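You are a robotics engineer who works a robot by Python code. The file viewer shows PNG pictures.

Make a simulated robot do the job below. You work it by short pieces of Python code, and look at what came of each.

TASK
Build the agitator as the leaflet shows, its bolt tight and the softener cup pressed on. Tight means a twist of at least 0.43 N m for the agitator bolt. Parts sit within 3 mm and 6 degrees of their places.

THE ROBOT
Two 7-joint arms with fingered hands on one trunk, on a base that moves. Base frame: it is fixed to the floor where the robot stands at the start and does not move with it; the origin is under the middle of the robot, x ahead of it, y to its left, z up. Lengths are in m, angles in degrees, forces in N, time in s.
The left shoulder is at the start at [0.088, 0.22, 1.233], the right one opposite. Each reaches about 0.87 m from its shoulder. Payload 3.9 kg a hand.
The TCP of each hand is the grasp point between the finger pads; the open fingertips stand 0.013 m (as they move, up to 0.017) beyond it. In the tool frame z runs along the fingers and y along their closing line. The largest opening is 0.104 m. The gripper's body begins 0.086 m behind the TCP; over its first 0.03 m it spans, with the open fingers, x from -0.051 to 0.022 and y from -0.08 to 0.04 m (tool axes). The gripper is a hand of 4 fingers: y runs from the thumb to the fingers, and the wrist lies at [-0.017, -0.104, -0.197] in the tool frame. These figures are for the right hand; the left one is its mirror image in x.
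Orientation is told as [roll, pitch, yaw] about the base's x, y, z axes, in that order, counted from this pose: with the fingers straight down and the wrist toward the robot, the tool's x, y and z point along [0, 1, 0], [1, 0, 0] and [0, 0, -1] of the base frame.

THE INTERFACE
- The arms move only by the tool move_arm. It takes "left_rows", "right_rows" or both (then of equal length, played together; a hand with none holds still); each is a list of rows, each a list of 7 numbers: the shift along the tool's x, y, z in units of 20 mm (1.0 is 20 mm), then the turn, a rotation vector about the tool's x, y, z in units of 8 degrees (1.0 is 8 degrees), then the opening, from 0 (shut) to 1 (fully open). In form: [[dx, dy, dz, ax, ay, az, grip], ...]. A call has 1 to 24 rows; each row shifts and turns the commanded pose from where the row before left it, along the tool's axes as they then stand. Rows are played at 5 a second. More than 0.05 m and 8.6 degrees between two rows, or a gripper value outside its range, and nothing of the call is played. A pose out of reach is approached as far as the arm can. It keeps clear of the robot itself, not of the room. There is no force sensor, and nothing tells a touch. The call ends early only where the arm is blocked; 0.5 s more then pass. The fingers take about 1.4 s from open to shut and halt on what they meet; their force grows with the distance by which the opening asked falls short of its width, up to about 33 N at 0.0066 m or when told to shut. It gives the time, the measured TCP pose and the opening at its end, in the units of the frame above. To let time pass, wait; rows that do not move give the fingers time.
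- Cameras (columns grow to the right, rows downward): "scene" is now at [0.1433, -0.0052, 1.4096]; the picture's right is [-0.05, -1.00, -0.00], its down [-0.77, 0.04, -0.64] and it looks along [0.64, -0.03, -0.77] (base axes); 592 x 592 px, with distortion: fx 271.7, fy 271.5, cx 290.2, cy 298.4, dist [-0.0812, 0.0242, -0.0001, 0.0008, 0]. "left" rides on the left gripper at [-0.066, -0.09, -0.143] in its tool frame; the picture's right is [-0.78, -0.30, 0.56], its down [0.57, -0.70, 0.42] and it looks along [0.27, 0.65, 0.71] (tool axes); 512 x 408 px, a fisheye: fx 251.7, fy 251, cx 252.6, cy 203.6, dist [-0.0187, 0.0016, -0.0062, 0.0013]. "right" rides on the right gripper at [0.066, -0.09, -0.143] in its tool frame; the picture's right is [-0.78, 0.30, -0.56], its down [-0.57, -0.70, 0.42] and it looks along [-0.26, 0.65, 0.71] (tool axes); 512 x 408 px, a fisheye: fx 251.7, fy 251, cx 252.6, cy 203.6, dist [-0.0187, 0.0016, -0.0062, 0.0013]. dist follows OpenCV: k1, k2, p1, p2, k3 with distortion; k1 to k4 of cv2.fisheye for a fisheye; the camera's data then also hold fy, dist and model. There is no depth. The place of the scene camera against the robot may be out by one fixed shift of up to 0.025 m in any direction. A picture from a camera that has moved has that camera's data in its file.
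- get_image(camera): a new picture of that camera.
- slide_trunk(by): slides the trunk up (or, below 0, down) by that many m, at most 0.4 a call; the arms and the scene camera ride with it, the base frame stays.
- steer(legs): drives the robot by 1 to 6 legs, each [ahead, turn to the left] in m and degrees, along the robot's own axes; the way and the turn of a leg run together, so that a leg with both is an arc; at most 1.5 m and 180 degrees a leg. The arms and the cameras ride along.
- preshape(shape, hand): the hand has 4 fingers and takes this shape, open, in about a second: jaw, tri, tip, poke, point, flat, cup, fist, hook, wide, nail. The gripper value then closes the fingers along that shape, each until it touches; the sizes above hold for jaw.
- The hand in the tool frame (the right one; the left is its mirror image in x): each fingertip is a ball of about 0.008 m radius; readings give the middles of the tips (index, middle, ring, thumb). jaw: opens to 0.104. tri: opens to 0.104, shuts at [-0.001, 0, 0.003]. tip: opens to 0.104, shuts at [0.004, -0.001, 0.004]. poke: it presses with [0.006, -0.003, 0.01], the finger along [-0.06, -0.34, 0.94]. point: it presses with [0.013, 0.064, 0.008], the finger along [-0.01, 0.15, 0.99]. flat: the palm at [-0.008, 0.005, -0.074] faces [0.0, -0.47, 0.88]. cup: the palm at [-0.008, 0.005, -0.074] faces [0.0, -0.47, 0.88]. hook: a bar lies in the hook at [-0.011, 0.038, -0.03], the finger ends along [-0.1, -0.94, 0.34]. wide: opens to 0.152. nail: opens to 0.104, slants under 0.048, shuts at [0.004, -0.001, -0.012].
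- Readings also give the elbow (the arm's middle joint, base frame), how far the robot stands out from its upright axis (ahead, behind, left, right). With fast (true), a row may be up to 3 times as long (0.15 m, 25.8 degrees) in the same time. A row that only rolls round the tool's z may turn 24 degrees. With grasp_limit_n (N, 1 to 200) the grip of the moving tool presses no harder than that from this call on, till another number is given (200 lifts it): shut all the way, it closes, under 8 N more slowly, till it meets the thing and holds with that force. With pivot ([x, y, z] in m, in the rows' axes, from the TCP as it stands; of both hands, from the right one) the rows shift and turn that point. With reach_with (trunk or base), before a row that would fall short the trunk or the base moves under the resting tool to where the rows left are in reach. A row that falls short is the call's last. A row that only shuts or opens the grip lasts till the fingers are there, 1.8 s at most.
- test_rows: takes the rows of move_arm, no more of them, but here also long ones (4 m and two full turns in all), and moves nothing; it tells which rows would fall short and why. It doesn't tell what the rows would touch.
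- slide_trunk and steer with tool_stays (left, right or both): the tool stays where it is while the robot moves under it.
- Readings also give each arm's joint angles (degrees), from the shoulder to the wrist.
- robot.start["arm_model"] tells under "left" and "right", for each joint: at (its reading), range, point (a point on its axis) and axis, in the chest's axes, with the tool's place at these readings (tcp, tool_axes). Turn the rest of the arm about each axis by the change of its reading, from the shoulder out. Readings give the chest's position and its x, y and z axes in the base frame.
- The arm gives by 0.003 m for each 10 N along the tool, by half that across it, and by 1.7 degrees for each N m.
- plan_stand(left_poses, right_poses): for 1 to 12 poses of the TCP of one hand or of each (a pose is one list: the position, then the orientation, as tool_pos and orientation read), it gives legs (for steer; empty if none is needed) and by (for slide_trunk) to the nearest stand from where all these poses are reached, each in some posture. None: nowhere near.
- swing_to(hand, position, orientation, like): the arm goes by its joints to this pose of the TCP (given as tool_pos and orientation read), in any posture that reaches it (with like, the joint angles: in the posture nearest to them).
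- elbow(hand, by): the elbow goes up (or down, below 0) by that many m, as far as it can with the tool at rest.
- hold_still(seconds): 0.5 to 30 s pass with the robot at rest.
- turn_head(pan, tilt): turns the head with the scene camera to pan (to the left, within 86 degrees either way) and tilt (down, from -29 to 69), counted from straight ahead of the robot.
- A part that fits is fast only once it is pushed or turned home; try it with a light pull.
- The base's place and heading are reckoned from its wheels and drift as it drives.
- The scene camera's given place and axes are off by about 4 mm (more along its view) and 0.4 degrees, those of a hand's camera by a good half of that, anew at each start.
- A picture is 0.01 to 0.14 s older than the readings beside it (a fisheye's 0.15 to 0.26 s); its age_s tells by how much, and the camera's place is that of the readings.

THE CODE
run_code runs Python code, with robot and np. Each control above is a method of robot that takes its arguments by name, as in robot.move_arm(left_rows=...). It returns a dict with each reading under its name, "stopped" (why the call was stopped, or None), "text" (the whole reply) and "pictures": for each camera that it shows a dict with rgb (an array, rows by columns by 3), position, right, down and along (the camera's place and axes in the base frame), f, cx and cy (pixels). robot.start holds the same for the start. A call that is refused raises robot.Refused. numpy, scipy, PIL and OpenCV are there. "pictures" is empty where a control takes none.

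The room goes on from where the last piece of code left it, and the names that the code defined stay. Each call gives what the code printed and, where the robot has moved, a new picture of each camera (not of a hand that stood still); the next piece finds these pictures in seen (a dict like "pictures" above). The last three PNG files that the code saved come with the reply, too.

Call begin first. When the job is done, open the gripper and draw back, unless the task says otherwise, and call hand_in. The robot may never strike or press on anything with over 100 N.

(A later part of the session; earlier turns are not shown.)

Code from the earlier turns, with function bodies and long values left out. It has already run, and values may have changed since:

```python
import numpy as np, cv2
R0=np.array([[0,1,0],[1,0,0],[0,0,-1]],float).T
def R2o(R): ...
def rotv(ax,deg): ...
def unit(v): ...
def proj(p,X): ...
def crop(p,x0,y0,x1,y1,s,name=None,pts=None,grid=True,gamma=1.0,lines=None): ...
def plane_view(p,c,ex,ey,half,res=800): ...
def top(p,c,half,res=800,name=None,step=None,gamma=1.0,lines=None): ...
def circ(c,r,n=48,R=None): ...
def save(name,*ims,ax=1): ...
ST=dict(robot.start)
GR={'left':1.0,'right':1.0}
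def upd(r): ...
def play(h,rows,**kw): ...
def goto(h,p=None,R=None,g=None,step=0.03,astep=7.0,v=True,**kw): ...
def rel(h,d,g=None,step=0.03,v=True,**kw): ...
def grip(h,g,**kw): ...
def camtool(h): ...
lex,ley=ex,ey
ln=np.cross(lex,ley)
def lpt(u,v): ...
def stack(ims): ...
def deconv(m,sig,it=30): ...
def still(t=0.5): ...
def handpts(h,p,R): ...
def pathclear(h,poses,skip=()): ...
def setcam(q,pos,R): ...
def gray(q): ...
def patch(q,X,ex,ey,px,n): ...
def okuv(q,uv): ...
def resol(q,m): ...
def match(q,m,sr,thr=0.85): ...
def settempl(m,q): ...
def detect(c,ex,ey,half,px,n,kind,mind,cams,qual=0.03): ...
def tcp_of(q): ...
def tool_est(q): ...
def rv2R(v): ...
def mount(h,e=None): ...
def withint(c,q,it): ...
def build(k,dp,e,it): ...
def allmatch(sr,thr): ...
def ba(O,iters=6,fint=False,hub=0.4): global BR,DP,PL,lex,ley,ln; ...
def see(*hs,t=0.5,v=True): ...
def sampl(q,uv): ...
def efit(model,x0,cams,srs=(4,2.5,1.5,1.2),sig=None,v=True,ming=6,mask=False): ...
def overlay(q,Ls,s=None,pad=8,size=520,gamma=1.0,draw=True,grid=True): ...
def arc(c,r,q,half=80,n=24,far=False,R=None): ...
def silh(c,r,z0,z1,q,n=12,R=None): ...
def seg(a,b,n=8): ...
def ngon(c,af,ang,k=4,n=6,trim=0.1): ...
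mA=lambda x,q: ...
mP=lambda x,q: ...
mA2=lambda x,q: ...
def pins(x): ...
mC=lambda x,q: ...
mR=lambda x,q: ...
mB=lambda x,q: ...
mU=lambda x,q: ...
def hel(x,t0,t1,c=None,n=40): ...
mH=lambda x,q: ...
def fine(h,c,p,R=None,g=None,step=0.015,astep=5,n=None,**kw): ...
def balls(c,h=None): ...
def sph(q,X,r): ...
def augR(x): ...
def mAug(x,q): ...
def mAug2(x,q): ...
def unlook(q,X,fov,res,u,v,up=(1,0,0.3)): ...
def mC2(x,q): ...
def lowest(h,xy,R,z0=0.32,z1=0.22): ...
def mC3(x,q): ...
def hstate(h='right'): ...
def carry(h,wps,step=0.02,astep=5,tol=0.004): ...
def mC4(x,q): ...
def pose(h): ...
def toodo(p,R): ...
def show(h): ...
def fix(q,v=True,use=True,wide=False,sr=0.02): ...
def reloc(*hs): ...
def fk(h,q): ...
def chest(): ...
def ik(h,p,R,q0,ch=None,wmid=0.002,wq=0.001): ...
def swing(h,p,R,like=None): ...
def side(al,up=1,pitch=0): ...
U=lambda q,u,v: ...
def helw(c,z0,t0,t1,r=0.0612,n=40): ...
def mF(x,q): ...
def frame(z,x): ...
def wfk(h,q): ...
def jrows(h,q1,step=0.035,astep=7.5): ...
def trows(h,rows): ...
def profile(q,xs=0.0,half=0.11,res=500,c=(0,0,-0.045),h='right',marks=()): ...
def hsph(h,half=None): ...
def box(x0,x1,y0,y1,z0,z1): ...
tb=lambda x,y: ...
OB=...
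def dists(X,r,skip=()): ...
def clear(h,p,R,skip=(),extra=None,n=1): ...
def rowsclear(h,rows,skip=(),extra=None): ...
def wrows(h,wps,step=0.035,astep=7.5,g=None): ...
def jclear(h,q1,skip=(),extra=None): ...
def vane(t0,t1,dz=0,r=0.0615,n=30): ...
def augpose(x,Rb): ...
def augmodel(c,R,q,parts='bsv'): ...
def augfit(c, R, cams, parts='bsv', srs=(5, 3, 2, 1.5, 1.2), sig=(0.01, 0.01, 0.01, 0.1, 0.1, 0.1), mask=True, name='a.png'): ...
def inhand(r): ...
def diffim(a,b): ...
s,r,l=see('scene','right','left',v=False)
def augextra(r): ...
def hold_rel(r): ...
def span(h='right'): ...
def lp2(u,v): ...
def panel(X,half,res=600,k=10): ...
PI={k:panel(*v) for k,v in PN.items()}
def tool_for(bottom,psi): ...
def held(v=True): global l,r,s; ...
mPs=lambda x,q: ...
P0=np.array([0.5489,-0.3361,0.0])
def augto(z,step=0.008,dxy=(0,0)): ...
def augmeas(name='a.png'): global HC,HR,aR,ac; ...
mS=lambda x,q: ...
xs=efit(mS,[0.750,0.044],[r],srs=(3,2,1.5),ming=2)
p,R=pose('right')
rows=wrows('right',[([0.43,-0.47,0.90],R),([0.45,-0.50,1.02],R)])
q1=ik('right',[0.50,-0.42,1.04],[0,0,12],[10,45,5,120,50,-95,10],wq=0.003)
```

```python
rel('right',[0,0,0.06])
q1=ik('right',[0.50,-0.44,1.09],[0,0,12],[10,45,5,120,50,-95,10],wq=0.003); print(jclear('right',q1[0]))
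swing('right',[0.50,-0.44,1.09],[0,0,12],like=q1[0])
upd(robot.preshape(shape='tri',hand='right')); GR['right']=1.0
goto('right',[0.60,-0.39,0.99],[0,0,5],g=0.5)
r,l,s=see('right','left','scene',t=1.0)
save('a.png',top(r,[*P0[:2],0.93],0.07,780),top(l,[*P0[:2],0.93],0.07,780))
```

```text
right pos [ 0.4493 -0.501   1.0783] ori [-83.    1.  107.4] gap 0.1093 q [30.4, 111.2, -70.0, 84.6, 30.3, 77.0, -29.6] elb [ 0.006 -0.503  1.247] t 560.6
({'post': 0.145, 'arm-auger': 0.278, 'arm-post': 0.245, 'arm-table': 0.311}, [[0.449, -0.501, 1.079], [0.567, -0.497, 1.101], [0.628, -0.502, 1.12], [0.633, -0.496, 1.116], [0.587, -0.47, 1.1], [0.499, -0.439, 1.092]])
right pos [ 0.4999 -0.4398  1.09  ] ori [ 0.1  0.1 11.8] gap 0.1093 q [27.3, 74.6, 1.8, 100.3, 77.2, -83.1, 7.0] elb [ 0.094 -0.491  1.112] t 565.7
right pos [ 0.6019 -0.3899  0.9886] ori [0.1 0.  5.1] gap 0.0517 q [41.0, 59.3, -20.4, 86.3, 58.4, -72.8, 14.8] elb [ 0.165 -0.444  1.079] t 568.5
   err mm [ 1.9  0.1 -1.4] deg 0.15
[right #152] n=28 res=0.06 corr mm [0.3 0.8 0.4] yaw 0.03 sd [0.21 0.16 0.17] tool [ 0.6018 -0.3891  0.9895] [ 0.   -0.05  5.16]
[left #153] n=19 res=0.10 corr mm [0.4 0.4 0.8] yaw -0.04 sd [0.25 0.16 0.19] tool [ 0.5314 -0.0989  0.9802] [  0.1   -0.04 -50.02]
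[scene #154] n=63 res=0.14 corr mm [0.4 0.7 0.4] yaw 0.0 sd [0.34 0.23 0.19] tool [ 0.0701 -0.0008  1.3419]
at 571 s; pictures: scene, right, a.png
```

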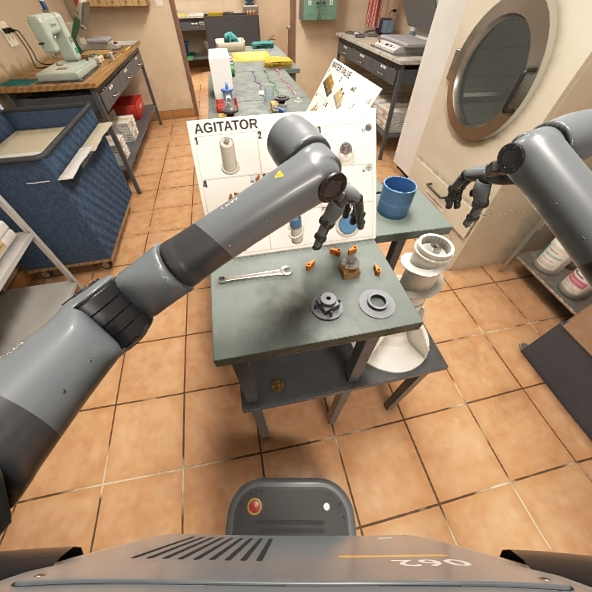

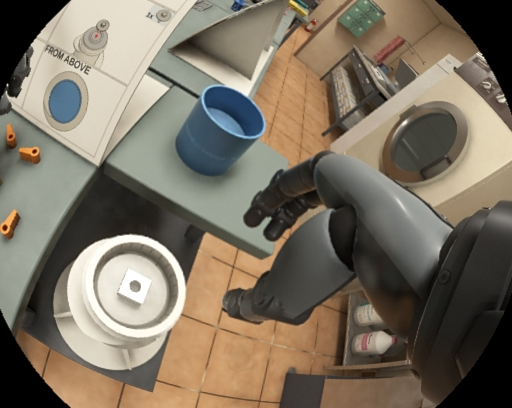

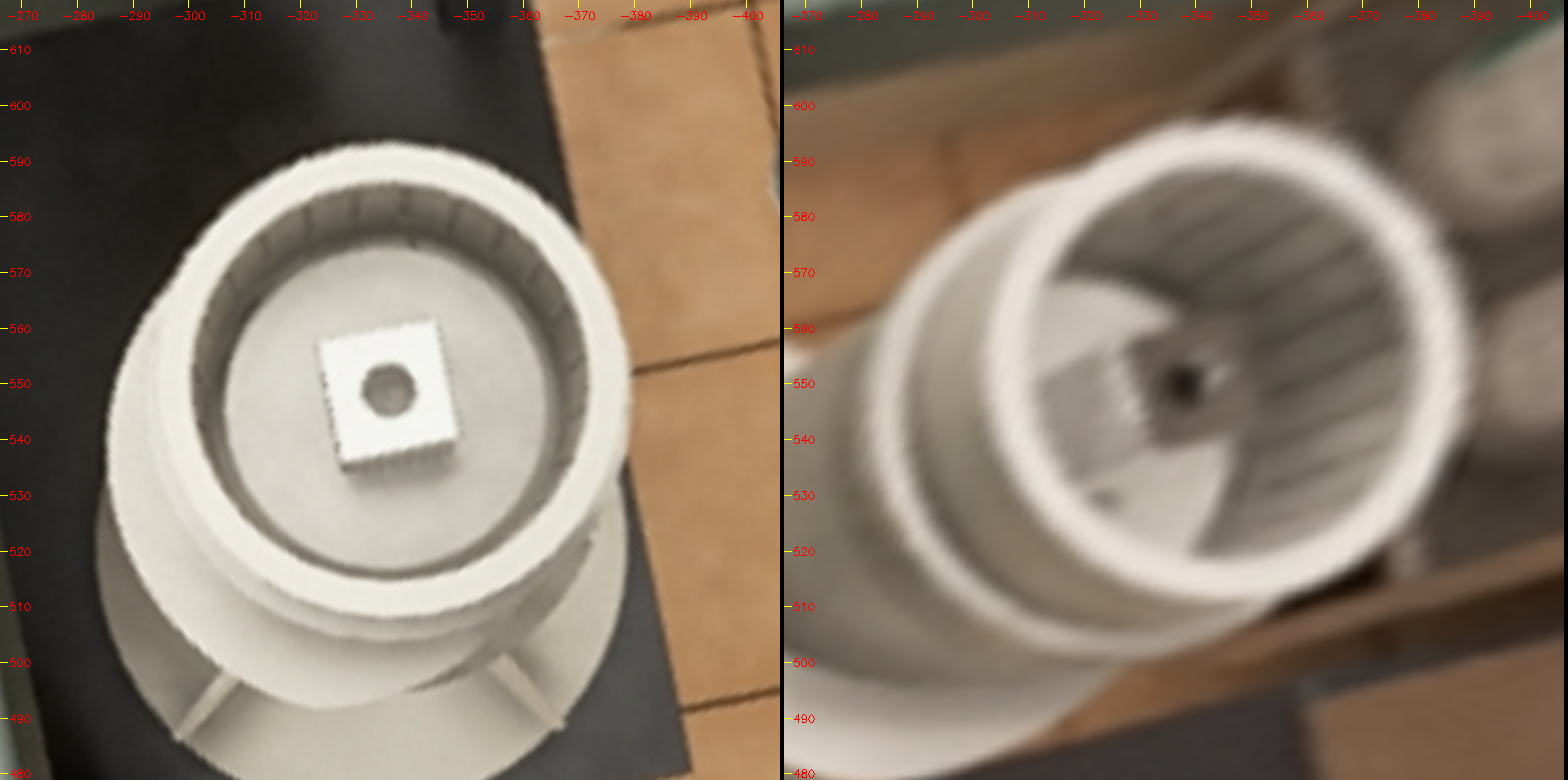

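```python
def mTop(x,q): return [circ(x[:3],0.0346),circ(x[:3],0.0412)]+ngon([x[3],x[4],x[5]],x[6],x[7])+[circ([x[3],x[4],x[5]],0.0044,16)]
xt=efit(mTop,[*P0[:2],0.9357,*P0[:2],0.9316,0.0218,np.radians(11.7)],[r,l,s],srs=(2,1.5,1.2)); print(np.degrees(xt[7]))
def polar_real(q,psi):
    th=np.radians(np.linspace(60,300,720)); rr=np.linspace(0.066,0.038,200); T,R_=np.meshgrid(th,rr)
    X=np.stack([P0[0]+R_*np.cos(T),P0[1]+R_*np.sin(T),0.7502+0.1243+0.084*(np.degrees(T)-psi)/360],2)
    uv=proj(q,X.reshape(-1,3)).reshape(200,720,2).astype(np.float32); return cv2.remap(q['rgb'],uv[...,0],uv[...,1],cv2.INTER_CUBIC)
im=deconv(PI[9],4,10); g=cv2.cvtColor(im,cv2.COLOR_RGB2GRAY)
blue=(im[...,2].astype(int)>im[...,0]+5); ys,xs_=np.nonzero(blue); cx,cy=xs_.mean(),ys.mean(); k=np.sqrt(blue.sum()/np.pi)/0.0452; print(cx,cy,k)
th=np.radians(np.linspace(60,300,720)-11.75); rr=np.linspace(0.066,0.038,200); T,R_=np.meshgrid(th,rr)
pl_=cv2.remap(im,(cx-k*R_*np.sin(T)).astype(np.float32),(cy-k*R_*np.cos(T)).astype(np.float32),cv2.INTER_CUBIC)
def tick(a):
    a=a.copy()
    for t in range(60,300,10): u=int((t-60)*3); cv2.line(a,(u,0),(u,8),(255,0,0),1); cv2.putText(a,str(t),(u-9,20),0,0.3,(255,0,0),1)
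    for rr_ in (0.045,0.05,0.055,0.06): v=int((0.066-rr_)/0.028*200); a[v,::6]=(255,0,255)
    return cv2.resize(a,None,fx=2,fy=1.5)
save('a.png',tick(pl_),tick(polar_real(r,81)),tick(polar_real(s,81)),ax=0)
```

```text
fit [ 0.549  -0.3359  0.9366  0.5481 -0.3358  0.9323  0.021   0.2087] sd*1000 [ 0.06  0.06  0.11  0.15  0.1   0.29  0.18 18.57] n 373 / 396 med 0.26
11.956114766614089
299.1239375116757 307.9532621894265 3652.9627349893058
at 571 s; pictures: a.png
```

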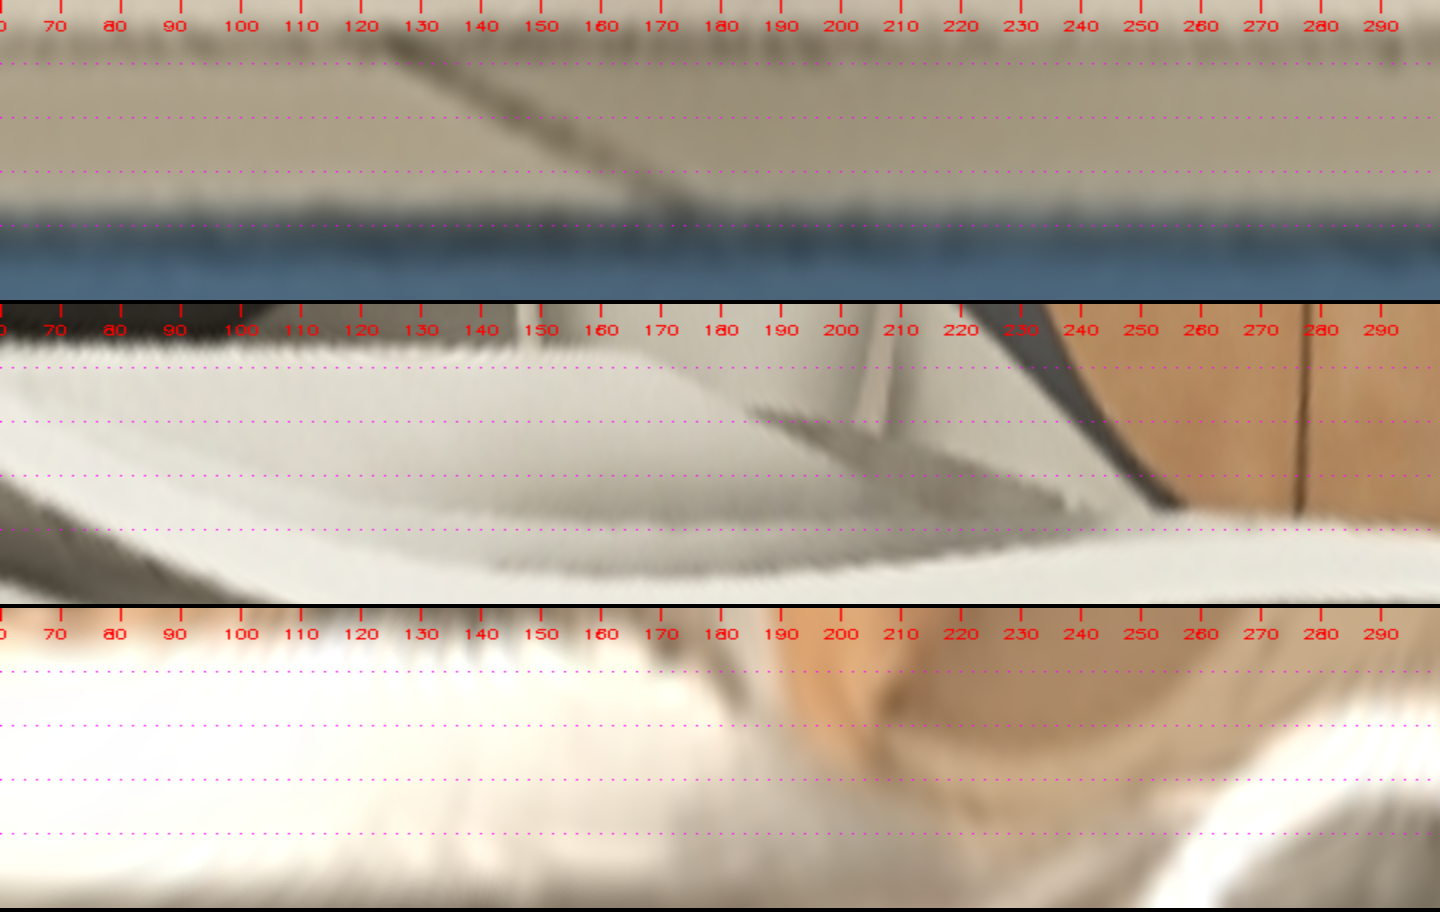

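```python
P0=np.array([0.5488,-0.3359,0.0]); ZR=0.9364
goto('right',[*P0[:2],0.975],[0,0,45],g=1.0); r=see('right',t=1.0)
fine('right',r,[*P0[:2],0.9355],[0,0,45],step=0.008); r=see('right')
grip('right',0.0,grasp_limit_n=6); still(1.5); hstate()
r=see('right'); fine('right',r,[*P0[:2],0.9355],[0,0,4],astep=2.5); show('right'); hstate()
grip('right',1.0); still(0.3); rel('right',[0,0,0.05],step=0.015)
goto('right',[0.60,-0.39,0.99],[0,0,5],g=0.5)
r,l,s=see('right','left','scene',t=1.0)
xt=efit(mTop,xt,[r,l,s],srs=(2,1.5,1.2))
save('a.png',tick(pl_),tick(polar_real(r,40)),ax=0)
```

```text
right pos [ 0.5469 -0.3355  0.9764] ori [-0.3  0.  45.3] gap 0.0941 q [36.0, 60.4, -14.1, 91.6, 82.7, -78.0, -23.7] elb [ 0.147 -0.454  1.071] t 574.4
   err mm [-1.9  0.4  1.4] deg 0.43
[right #155] n=56 res=0.08 corr mm [-0.   0.6 -0. ] yaw 0.03 sd [0.18 0.1  0.16] tool [ 0.5462 -0.3348  0.9765] [-0.34  0.2  45.2 ]
[right #156] n=47 res=0.08 corr mm [0.4 0.6 0.5] yaw 0.02 sd [0.16 0.11 0.14] tool [ 0.5493 -0.3354  0.9349] [ 0.06 -0.19 45.23]
right gap 0.0753 tips [[0.0099, 0.0461, 0.0041], [-0.0113, 0.0455, 0.0037], [-0.0298, -0.0074, -0.0538], [0.0003, -0.0472, 0.0025]]
t 582.0 gap 0.0733 tips mm [[11.2, 44.5, 4.0], [-11.3, 45.8, 4.4], [-30.9, -4.2, -65.3], [0.3, -44.9, 2.9]]
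[right #157] n=47 res=0.07 corr mm [0.4 0.6 0.6] yaw 0.03 sd [0.16 0.11 0.14] tool [ 0.5492 -0.3355  0.9347] [ 0.06 -0.2  45.25]
right pos [ 0.5494 -0.3353  0.9343] ori [-0.1  0.3  3.6] gap 0.0748 q [27.3, 59.4, -19.4, 104.2, 49.9, -71.8, 28.0] elb [ 0.118 -0.456  1.042] t 587.1
t 587.1 gap 0.0748 tips mm [[11.2, 44.5, 4.0], [-10.7, 45.3, 3.7], [-30.9, -4.2, -65.3], [0.0, -46.5, 2.8]]
right gap 0.0971 tips [[0.0125, 0.0586, 0.0032], [-0.0108, 0.0603, 0.0044], [-0.0301, -0.0067, -0.0545], [0.0003, -0.0601, 0.0011]]
Traceback (most recent call last):
  File "code84", line 7, in <module>
    grip('right',1.0); still(0.3); rel('right',[0,0,0.05],step=0.015)
                       ~~~~~^^^^^
  File "code9", line 4, in still
    def still(t=0.5): upd(robot.hold_still(seconds=t))
                          ~~~~~~~~~~~~~~~~^^^^^^^^^^^
Refused: 0.3 is not a number from 0.5 to 30
at 589 s; pictures: scene, right
```

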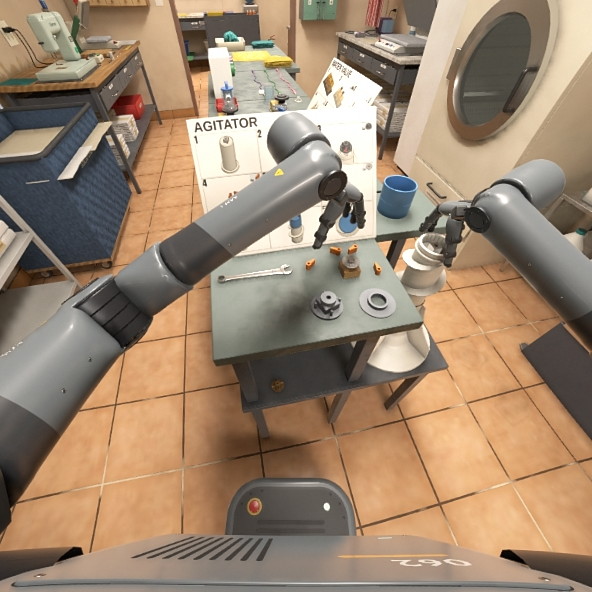

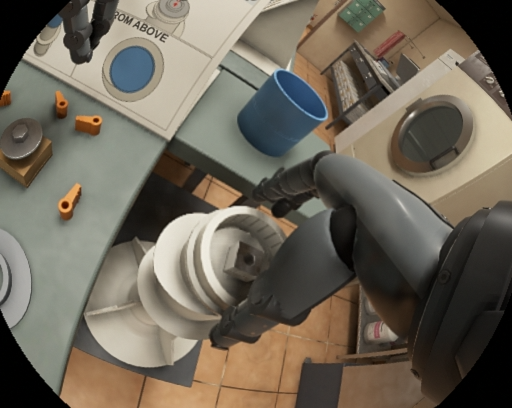

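```python
rel('right',[0,0,0.05],step=0.015)
goto('right',[0.60,-0.39,0.99],[0,0,5],g=0.5)
r,l,s=see('right','left','scene',t=1.0)
xt=efit(mTop,xt,[r,l,s],srs=(2,1.5,1.2))
save('a.png',tick(pl_),tick(polar_real(r,40)),ax=0)
```

```text
right pos [ 0.5478 -0.3372  0.986 ] ori [-0.1  0.3  3.6] gap 0.0971 q [31.3, 61.3, -16.9, 105.2, 53.8, -77.3, 27.9] elb [ 0.133 -0.456  1.057] t 592.2
right pos [ 0.6016 -0.3886  0.9877] ori [0.1 0.2 4.8] gap 0.0611 q [40.8, 58.6, -19.6, 86.5, 57.5, -73.6, 15.1] elb [ 0.166 -0.441  1.072] t 593.4
   err mm [ 1.6  1.4 -2.3] deg 0.3
[right #158] n=26 res=0.06 corr mm [-0.4  0.9  0.4] yaw 0.02 sd [0.21 0.15 0.17] tool [ 0.6019 -0.3879  0.9888] [-0.05 -0.16  4.75]
[left #159] n=19 res=0.10 corr mm [0.4 0.4 0.8] yaw -0.04 sd [0.24 0.15 0.19] tool [ 0.5314 -0.0989  0.9802] [  0.1   -0.04 -50.02]
[scene #160] n=60 res=0.14 corr mm [0.4 0.8 0.3] yaw -0.01 sd [0.34 0.23 0.19] tool [ 0.0701 -0.0007  1.3389] 
fit [ 0.5489 -0.3368  0.9366  0.5482 -0.3358  0.9323  0.0211  0.218 ] sd*1000 [ 0.06  0.06  0.11  0.14  0.1   0.29  0.18 18.53] n 373 / 396 med 0.24
at 596 s; pictures: scene, right, a.png
```

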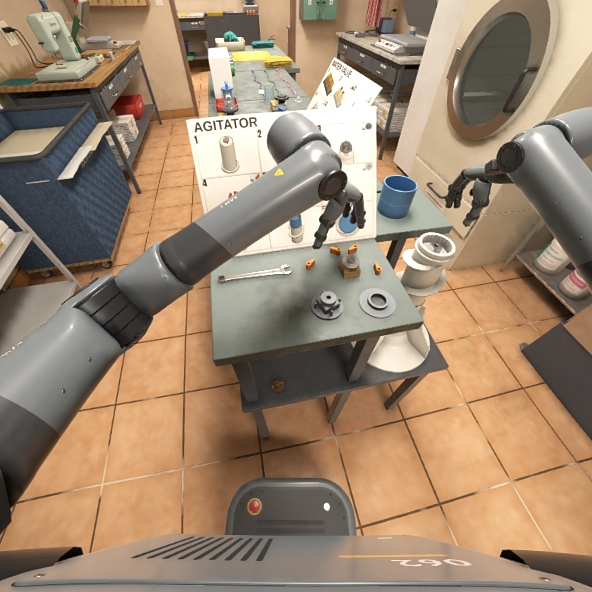

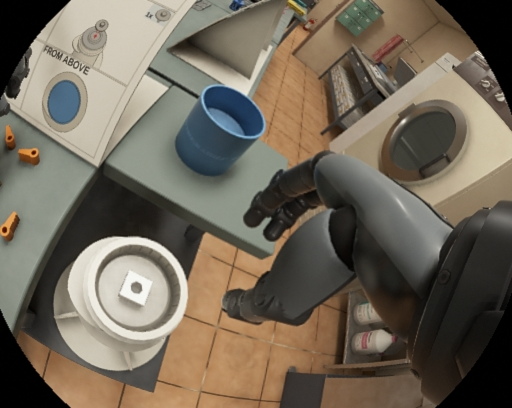

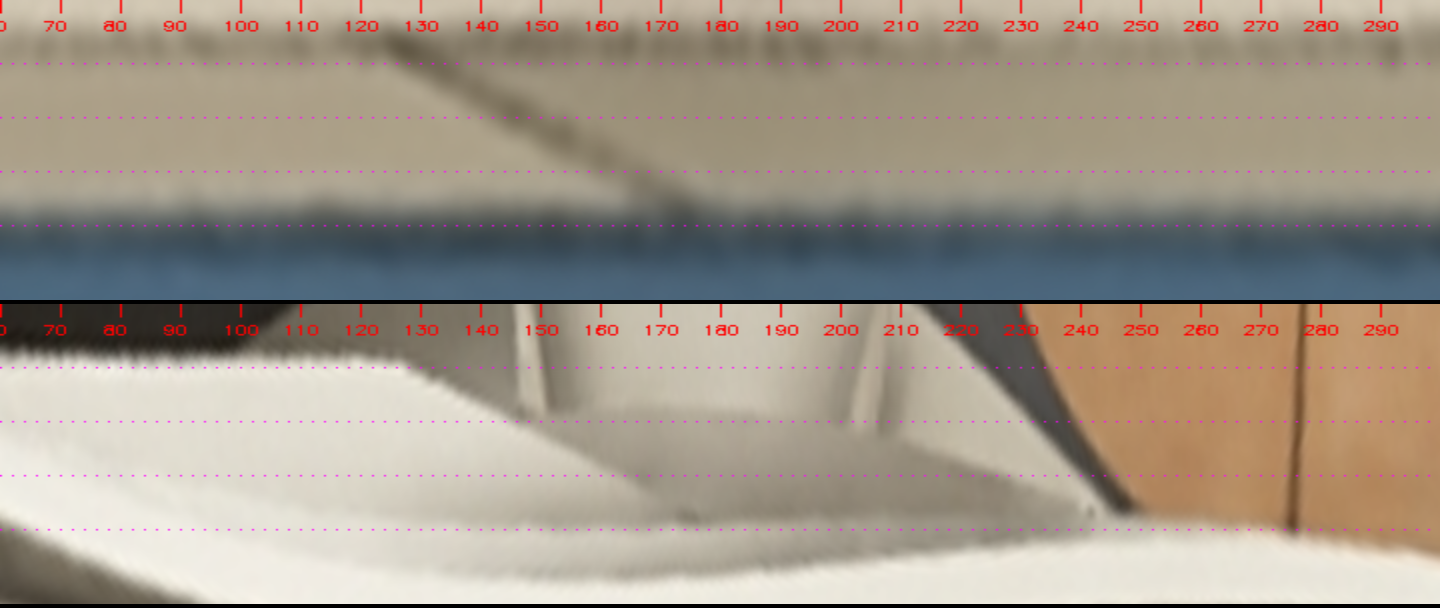

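```python
play('left',wrows('left',[([0.48,0.05,1.02],[0,0,-40]),([0.42,0.33,1.02],[0,0,-20])])); show('left')
def campose(h,campos,target,dtool,roll):
    t,Rc=mount(h); d=unit(np.array(target)-campos); dt=unit(dtool)
    A=frame(dt,[0,0,-1]); B=frame(d,[0,0,1]) if abs(d[2])<0.98 else frame(d,[-1,0,0])
    R=rotv(d,roll)@B@A.T; return np.array(campos)-R@t,R
goto('right',[0.50,-0.20,1.03],[0,0,0],g=0.0); still(1.0)
T4=lp2(322,520)
for dt in ([0.55,0.5,0.67],[0.45,0.35,0.82]):
  for roll in (-30,0,30):
    p,R=campose('right',T4+ln*0.14,T4,dt,roll); t,Rc=mount('right')
    uv=proj(setcam(r,p+R@t,R@Rc),T4)
    print(dt,roll,p,R2o(R).round(),uv.round(),clear('right',p,R),ik('right',p,R,ST['right_joint angles']))
```

```text
left pos [0.4194 0.3298 1.019 ] ori [ -0.2   0.2 -20.2] gap 0.0942 q [9.8, 56.3, 12.3, 128.3, 65.5, -90.9, 11.9] elb [0.054 0.466 1.012] t 600.9
right pos [ 0.4968 -0.2019  1.0318] ori [0.1 0.2 0.2] gap 0.0002 q [39.9, 55.1, -24.9, 121.9, 46.4, -94.1, 50.5] elb [ 0.172 -0.431  1.057] t 603.2
   err mm [-3.2 -1.9  1.8] deg 0.3
[0.55, 0.5, 0.67] -30 [ 0.6117 -0.0267  0.9947] [-12. -24. -15.] [69. 99.] ('leaflet', 0.021) (array([ 68.,  24., -67.,  84.,   9., -96.,  80.]), 0.0, array([ 0.28, -0.26,  1.08]), array([0.45, 0.04, 1.13]))
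[0.55, 0.5, 0.67] 0 [0.5706 0.0006 0.9344] [  9.  -8. -37.] [69. 99.] ('leaflet', 0.021) (array([ 70.,  28., -72.,  91.,  30., -96., 113.]), 0.0, array([ 0.28, -0.27,  1.09]), array([0.44, 0.04, 1.11]))
[0.55, 0.5, 0.67] 30 [0.5365 0.0601 0.8974] [ 24.  13. -51.] [69. 99.] ('table', -0.002) (array([ 55.,  17., -57.,  90.,  24., -96., 129.]), 0.0, array([ 0.25, -0.24,  1.01]), array([0.42, 0.05, 1.09]))
[0.45, 0.35, 0.82] -30 [ 0.6308 -0.0133  1.0015] [ -0. -33. -19.] [ 57. 163.] ('leaflet', 0.006) (array([ 57.,  18., -55.,  81., -13., -86.,  80.]), 0.0, array([ 0.25, -0.24,  1.02]), array([0.44, 0.04, 1.11]))
[0.45, 0.35, 0.82] 0 [0.5928 0.0048 0.9433] [ 20. -15. -43.] [ 57. 163.] ('leaflet', 0.006) (array([ 49.,  11., -50.,  83.,  -9., -94., 102.]), 0.0, array([ 0.23, -0.22,  0.99]), array([0.43, 0.04, 1.09]))
[0.45, 0.35, 0.82] 30 [0.5593 0.0548 0.9039] [ 32.   8. -59.] [ 57. 163.] ('table', 0.003) (array([ 45.,   5., -48.,  84.,  -2., -96., 127.]), 0.0, array([ 0.21, -0.2 ,  0.97]), array([0.42, 0.06, 1.07]))
at 605 s; pictures: scene, right, left
```

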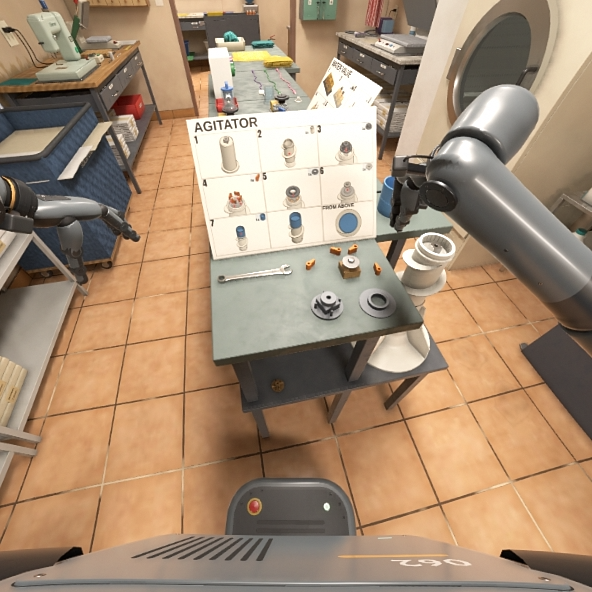

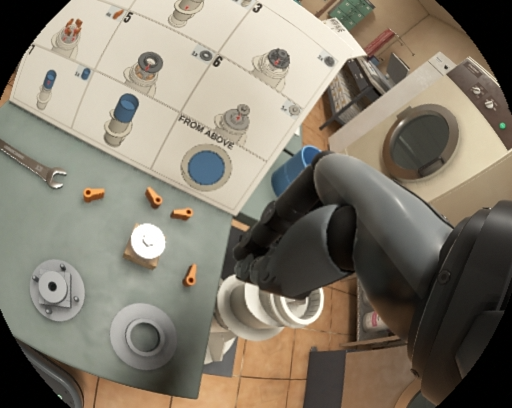

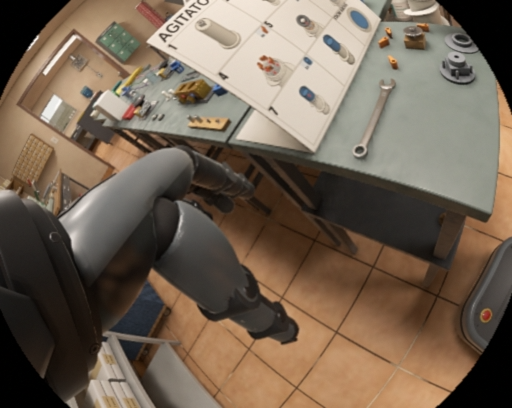

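```python
p,R=campose('right',T4+ln*0.15,T4,[0.53,0.5,0.69],-28)
rows=wrows('right',[(p+ln*0.05,R),(p,R)],step=0.025); print(rowsclear('right',rows)); trows('right',rows)
play('right',rows); show('right'); P4=[]
for d_ in ([0,0,0],lex*0.002,ley*0.002,lex*0.002,-ley*0.003,-lex*0.003):
    rel('right',d_,v=False); P4.append(see('right',v=False))
m4=stack([plane_view(q,T4,lex,ley,0.022,880) for q in P4]); save('a.png',deconv(m4,7,12))
```

```text
{'bolt': 0.092, 'leaflet': 0.027}
10 every row is in reach
right pos [ 0.6043 -0.0253  0.9952] ori [-10.3 -24.4 -15.6] gap 0.0002 q [65.6, 24.2, -64.0, 86.5, 6.5, -96.1, 79.2] elb [ 0.274 -0.26   1.071] t 609.2
[ 0. -0.] [-0.  -0.3] [-0.6 -0.4] [ 0.1 -0.2] [-0.6 -0.6] [-0.4  0.4]
at 620 s; pictures: scene, right, a.png
```

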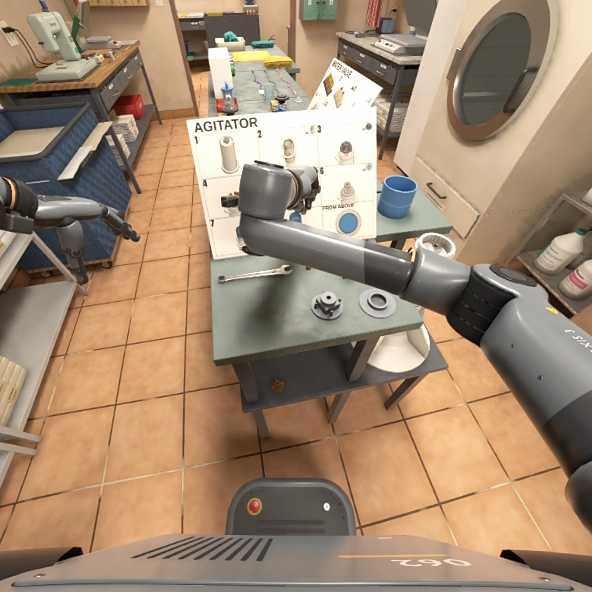

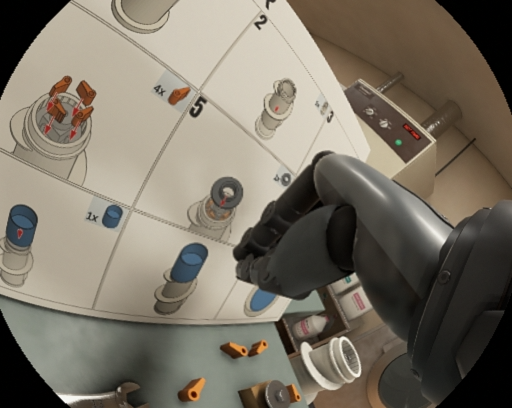

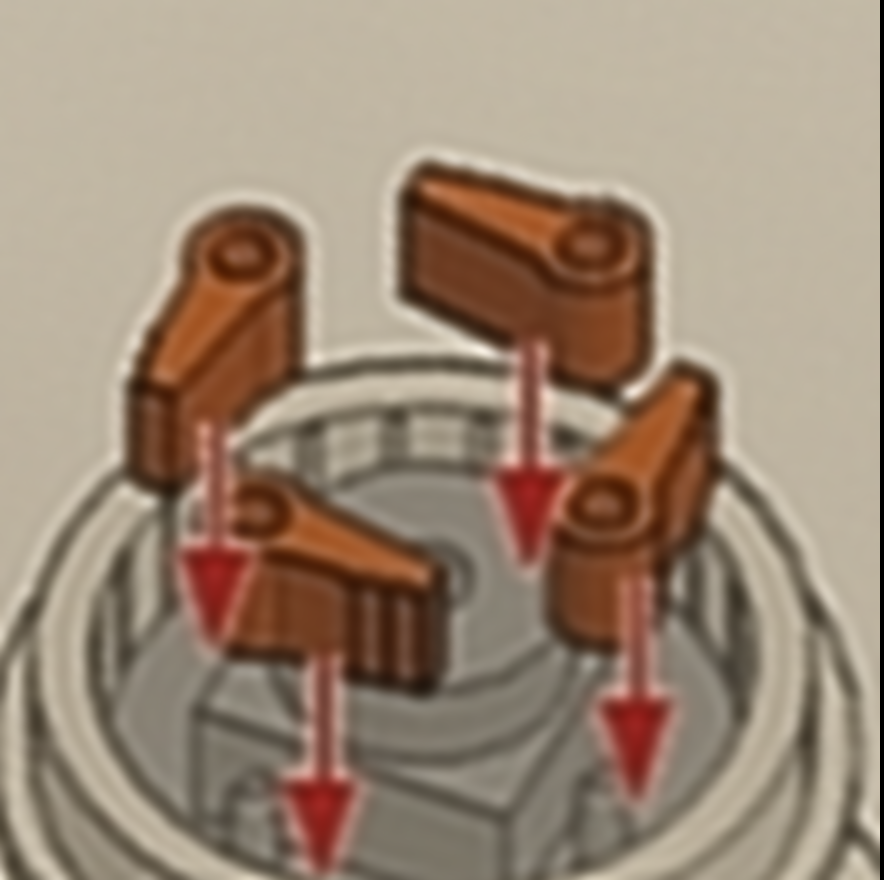

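```python
rel('right',ln*0.06)
DOG=[np.array([0.5223,-0.0408,0.8968]),np.array([0.5723,-0.116,0.8967]),np.array([0.5843,-0.1582,0.8966]),np.array([0.5059,-0.2015,0.8969])]
def downpose(xy,hgt,yaw,dt=(0.35,0.3,0.89)):
    t,Rc=mount('right'); dt=unit(dt); ax=np.cross(R0@dt,[0,0,-1]); R=rotv([0,0,1],yaw)@rotv(ax,np.degrees(np.arcsin(np.linalg.norm(ax))))@R0
    return np.array([xy[0],xy[1],hgt])-R@t,R
V=[downpose([0.408,-0.076],1.075,15),downpose([0.50,-0.06],1.06,-20),downpose([0.53,-0.16],1.07,-25)]
for p,R in V: print(p,R2o(R).round(),clear('right',p,R,n=2),ik('right',p,R,ST['right_joint angles']))
```

```text
right pos [ 0.5541 -0.0367  1.0253] ori [-10.1 -24.5 -15.5] gap 0.0002 q [62.4, 28.2, -60.6, 100.8, 5.4, -105.4, 77.3] elb [ 0.265 -0.283  1.063] t 622.4
[ 0.4833 -0.1792  0.9448] [-21.  17.  12.] [('bolt', 0.019), ('ring', 0.044)] (array([ 77.,  64., -79., 115.,  62., -83.,  50.]), 0.0, array([ 0.22, -0.41,  1.19]), array([ 0.43, -0.13,  1.16]))
[ 0.5024 -0.1877  0.9298] [-21.  17. -23.] [('bolt', 0.015), ('table', 0.032)] (array([ 87.,  56., -90., 101.,  73., -90.,  78.]), 0.0, array([ 0.25, -0.37,  1.21]), array([ 0.49, -0.12,  1.14]))
[ 0.5213 -0.2874  0.9398] [-21.  17. -28.] [('post', -0.004), ('auger', 0.01)] (array([ 81.,  65., -85.,  97.,  71., -89.,  69.]), 0.0, array([ 0.22, -0.41,  1.2 ]), array([ 0.51, -0.22,  1.15]))
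at 622 s; pictures: scene, right
```

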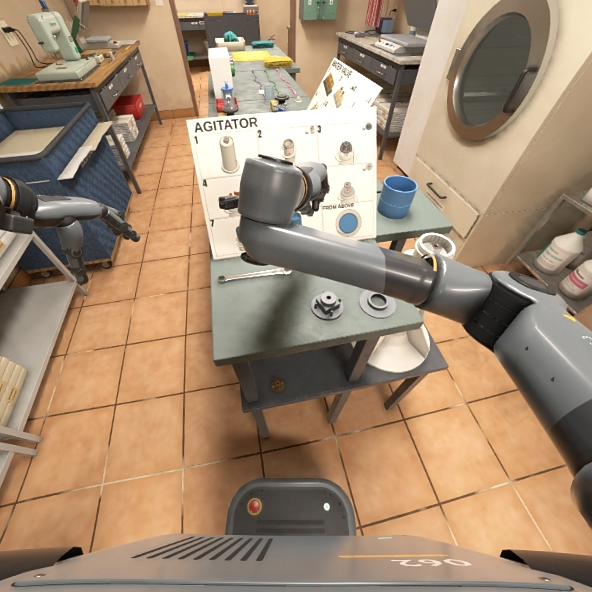

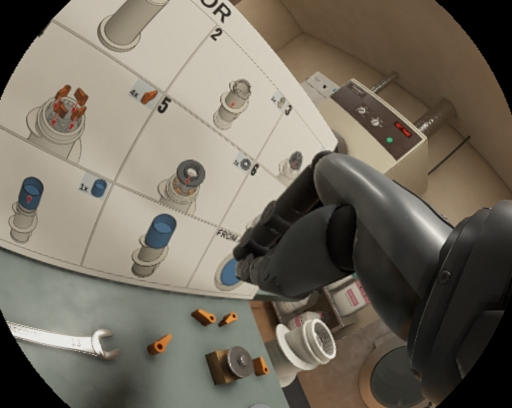

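```python
VC=[]
for p,oo in (([0.50,-0.14,0.965],[0,0,0]),([0.47,-0.20,0.965],[0,0,-10]),([0.48,-0.07,0.965],[0,0,30])):
    rows=wrows('right',[(p,oo)]); print(rowsclear('right',rows)); play('right',rows); VC.append(see('right'))
show('right')
save('a.png',*[top(q,[0.4087,-0.0758,0.900],0.038,520) for q in VC])
save('b.png',*[top(VC[1],DOG[i],0.028,390) for i in range(4)])
save('c.png',*[top(VC[0],DOG[i],0.028,390) for i in range(4)])
```

```text
{'leaflet': 0.09, 'bolt': 0.031}
[right #167] n=72 res=0.07 corr mm [ 0.1 -0.1  0.2] yaw 0.05 sd [0.07 0.07 0.08] tool [ 0.5    -0.1391  0.9655] [0.02 0.06 0.08]
{'bolt': 0.031}
[right #168] n=55 res=0.06 corr mm [-0.2 -0.1  0.1] yaw 0.01 sd [0.1  0.1  0.11] tool [ 0.4693 -0.1994  0.965 ] [ 0.1   0.01 -9.9 ]
{'bolt': 0.032}
[right #169] n=70 res=0.09 corr mm [0.6 0.5 0.5] yaw 0.0 sd [0.1  0.08 0.11] tool [ 0.4795 -0.0716  0.9641] [-0.09 -0.21 29.78]
right pos [ 0.4785 -0.0722  0.9632] ori [-0.1 -0.2 29.8] gap 0.0002 q [42.9, 47.6, -39.7, 120.8, 47.5, -78.8, 35.4] elb [ 0.194 -0.397  1.034] t 631.7
at 632 s; pictures: scene, right, a.png, b.png, c.png
```

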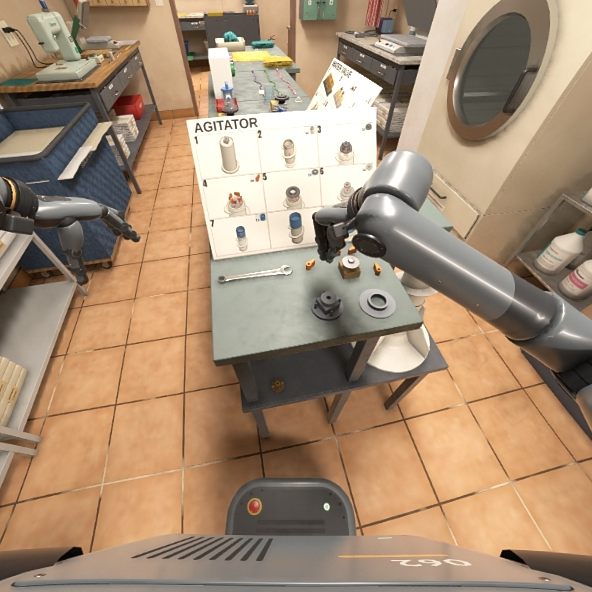

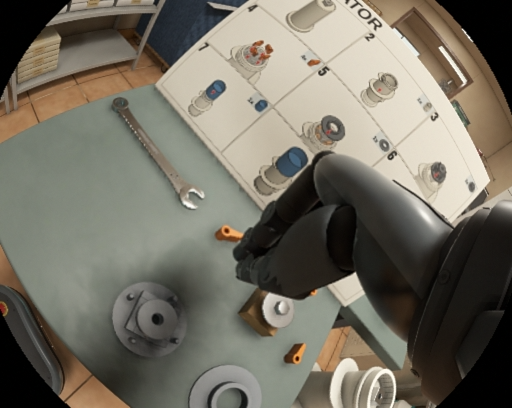

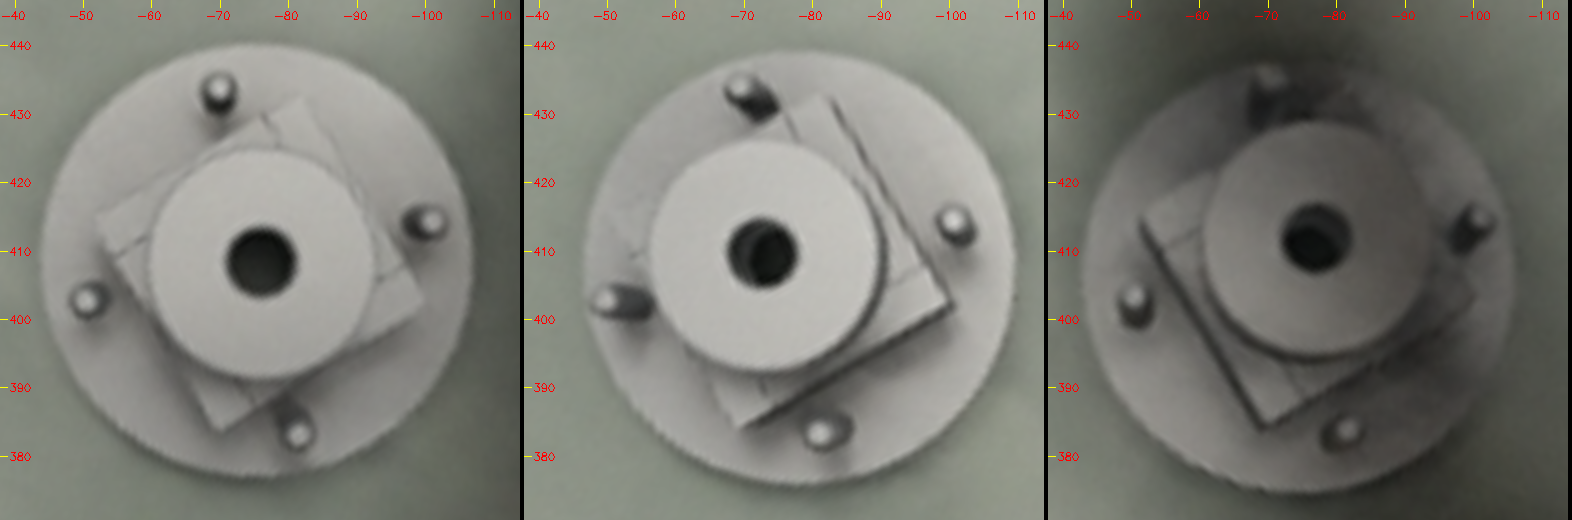

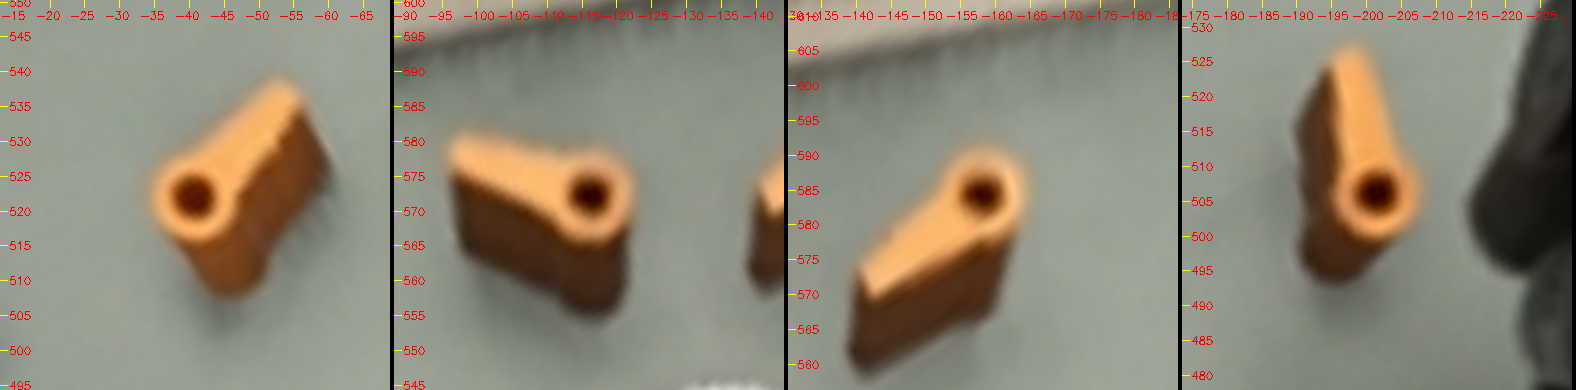

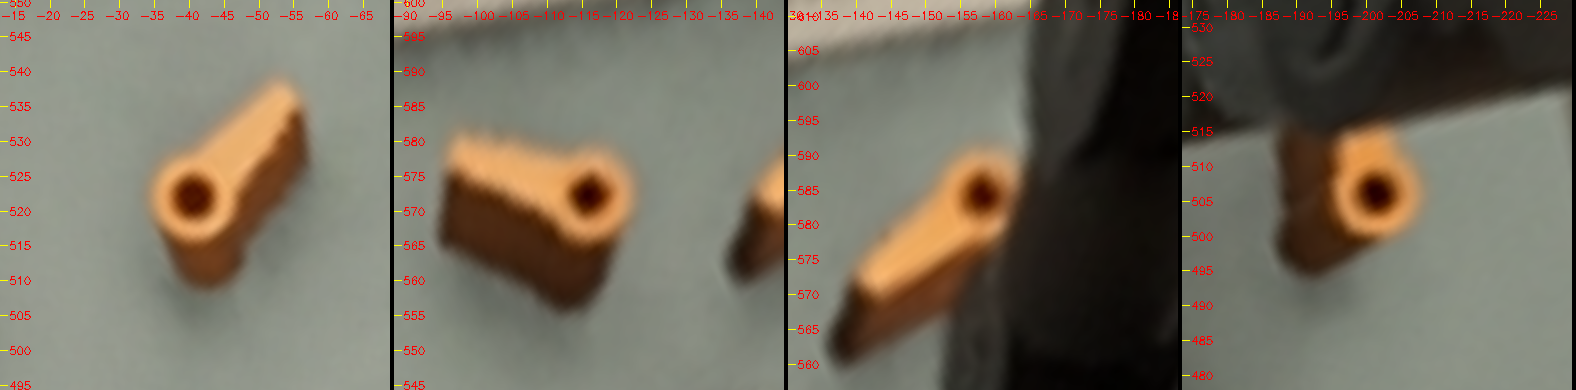

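```python
def campins(z=-0.014): return [np.array([0.0258*np.cos(a),0.0258*np.sin(a),z]) for a in np.radians(-18.35+90*np.arange(4))]
def camL(q=None):
    return [circ([0,0,0],0.0046,16),circ([0,0,0],0.0157,32),circ([0,0,-0.0275],0.0335)]+ngon([0,0,-0.0122],0.0347,0)
def rigidfit(Lf,c,R,cams,sig,srs=(2.5,2,1.5,1.2),ming=3,mask=False,v=True):
    L0={id(q):Lf(q) for q in cams}
    m=lambda x,q:[L@(rv2R(x[3:])@R).T+x[:3] for L in L0[id(q)]]
    x=efit(m,[*c,0,0,0],cams,srs=srs,ming=ming,mask=mask,sig=sig,v=v); return x[:3],rv2R(x[3:])@R
def yawof(R): return np.degrees(np.arctan2(R[1,0],R[0,0]))
def place(Ls,c,R): return [L@R.T+c for L in Ls]
kc,kR=rigidfit(camL,[0.4084,-0.0758,0.9145],rotv([0,0,1],31.15),VC,[.003,.003,.002,1e-4,1e-4,.1]); print(kc,yawof(kR))
o=[0,0,31]
goto('right',[*kc[:2],0.945],o,g=0.48); r=see('right',t=1.0)
fine('right',r,[*kc[:2],0.925],o); r=see('right')
fine('right',r,[*(kc[:2]+0.001*r['tR'][:2,1]),0.9148],o,step=0.004); r=see('right')
grip('right',0.0,grasp_limit_n=6); still(1.5); hstate(); ra=see('right')
rel('right',[0,0,0.012],step=0.004,v=False); rb=see('right',t=1.0); hstate()
save('a.png',crop(ra,170,200,320,340,5,gamma=0.6),crop(rb,170,200,320,340,5,gamma=0.6))
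```

```text
fit [ 0.4085 -0.0756  0.9147  0.     -0.      0.0055] sd*1000 [ 0.04  0.04  0.19  0.1   0.1  12.  ] n 333 / 348 med 0.21
[ 0.4085 -0.0756  0.9147] 31.465089023662607
right pos [ 0.4087 -0.0747  0.9456] ori [ 0.2  0.2 30.8] gap 0.048 q [33.8, 52.2, -39.3, 134.4, 43.5, -80.0, 40.0] elb [ 0.154 -0.424  1.024] t 635.1
   err mm [0.2 0.9 0.6] deg 0.34
[right #170] n=86 res=0.08 corr mm [ 0.2  0.4 -0.1] yaw -0.02 sd [0.12 0.11 0.13] tool [ 0.4104 -0.0744  0.9458] [ 0.23  0.34 30.91]
[right #171] n=85 res=0.08 corr mm [ 0.5 -0.3 -0.2] yaw 0.02 sd [0.12 0.11 0.13] tool [ 0.4076 -0.0752  0.9254] [-0.02 -0.04 30.89]
[right #172] n=84 res=0.09 corr mm [ 1.   0.7 -0.7] yaw 0.03 sd [0.12 0.13 0.15] tool [ 0.4095 -0.0751  0.915 ] [-0.04 -0.05 31.41]
right gap 0.0238 tips [[0.0084, 0.0192, 0.0038], [-0.0113, 0.0197, 0.0041], [-0.0299, -0.0073, -0.0578], [0.0001, -0.0237, 0.0033]]
t 644.6 gap 0.0238 tips mm [[8.4, 19.2, 3.8], [-11.4, 18.5, 3.6], [-29.9, -4.2, -66.1], [0.1, -23.7, 3.3]]
[right #173] n=84 res=0.09 corr mm [ 1.   0.6 -0.6] yaw 0.03 sd [0.12 0.13 0.15] tool [ 0.4094 -0.0751  0.9151] [-0.01 -0.07 31.41]
[right #174] n=84 res=0.07 corr mm [ 0.2  0.1 -0.3] yaw -0.01 sd [0.12 0.12 0.14] tool [ 0.4098 -0.075   0.9271] [-0.02 -0.03 31.42]
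t 648.0 gap 0.0238 tips mm [[8.4, 19.2, 3.8], [-11.4, 18.5, 3.6], [-29.9, -4.2, -66.1], [0.1, -23.7, 3.3]]
at 648 s; pictures: scene, right, a.png
```

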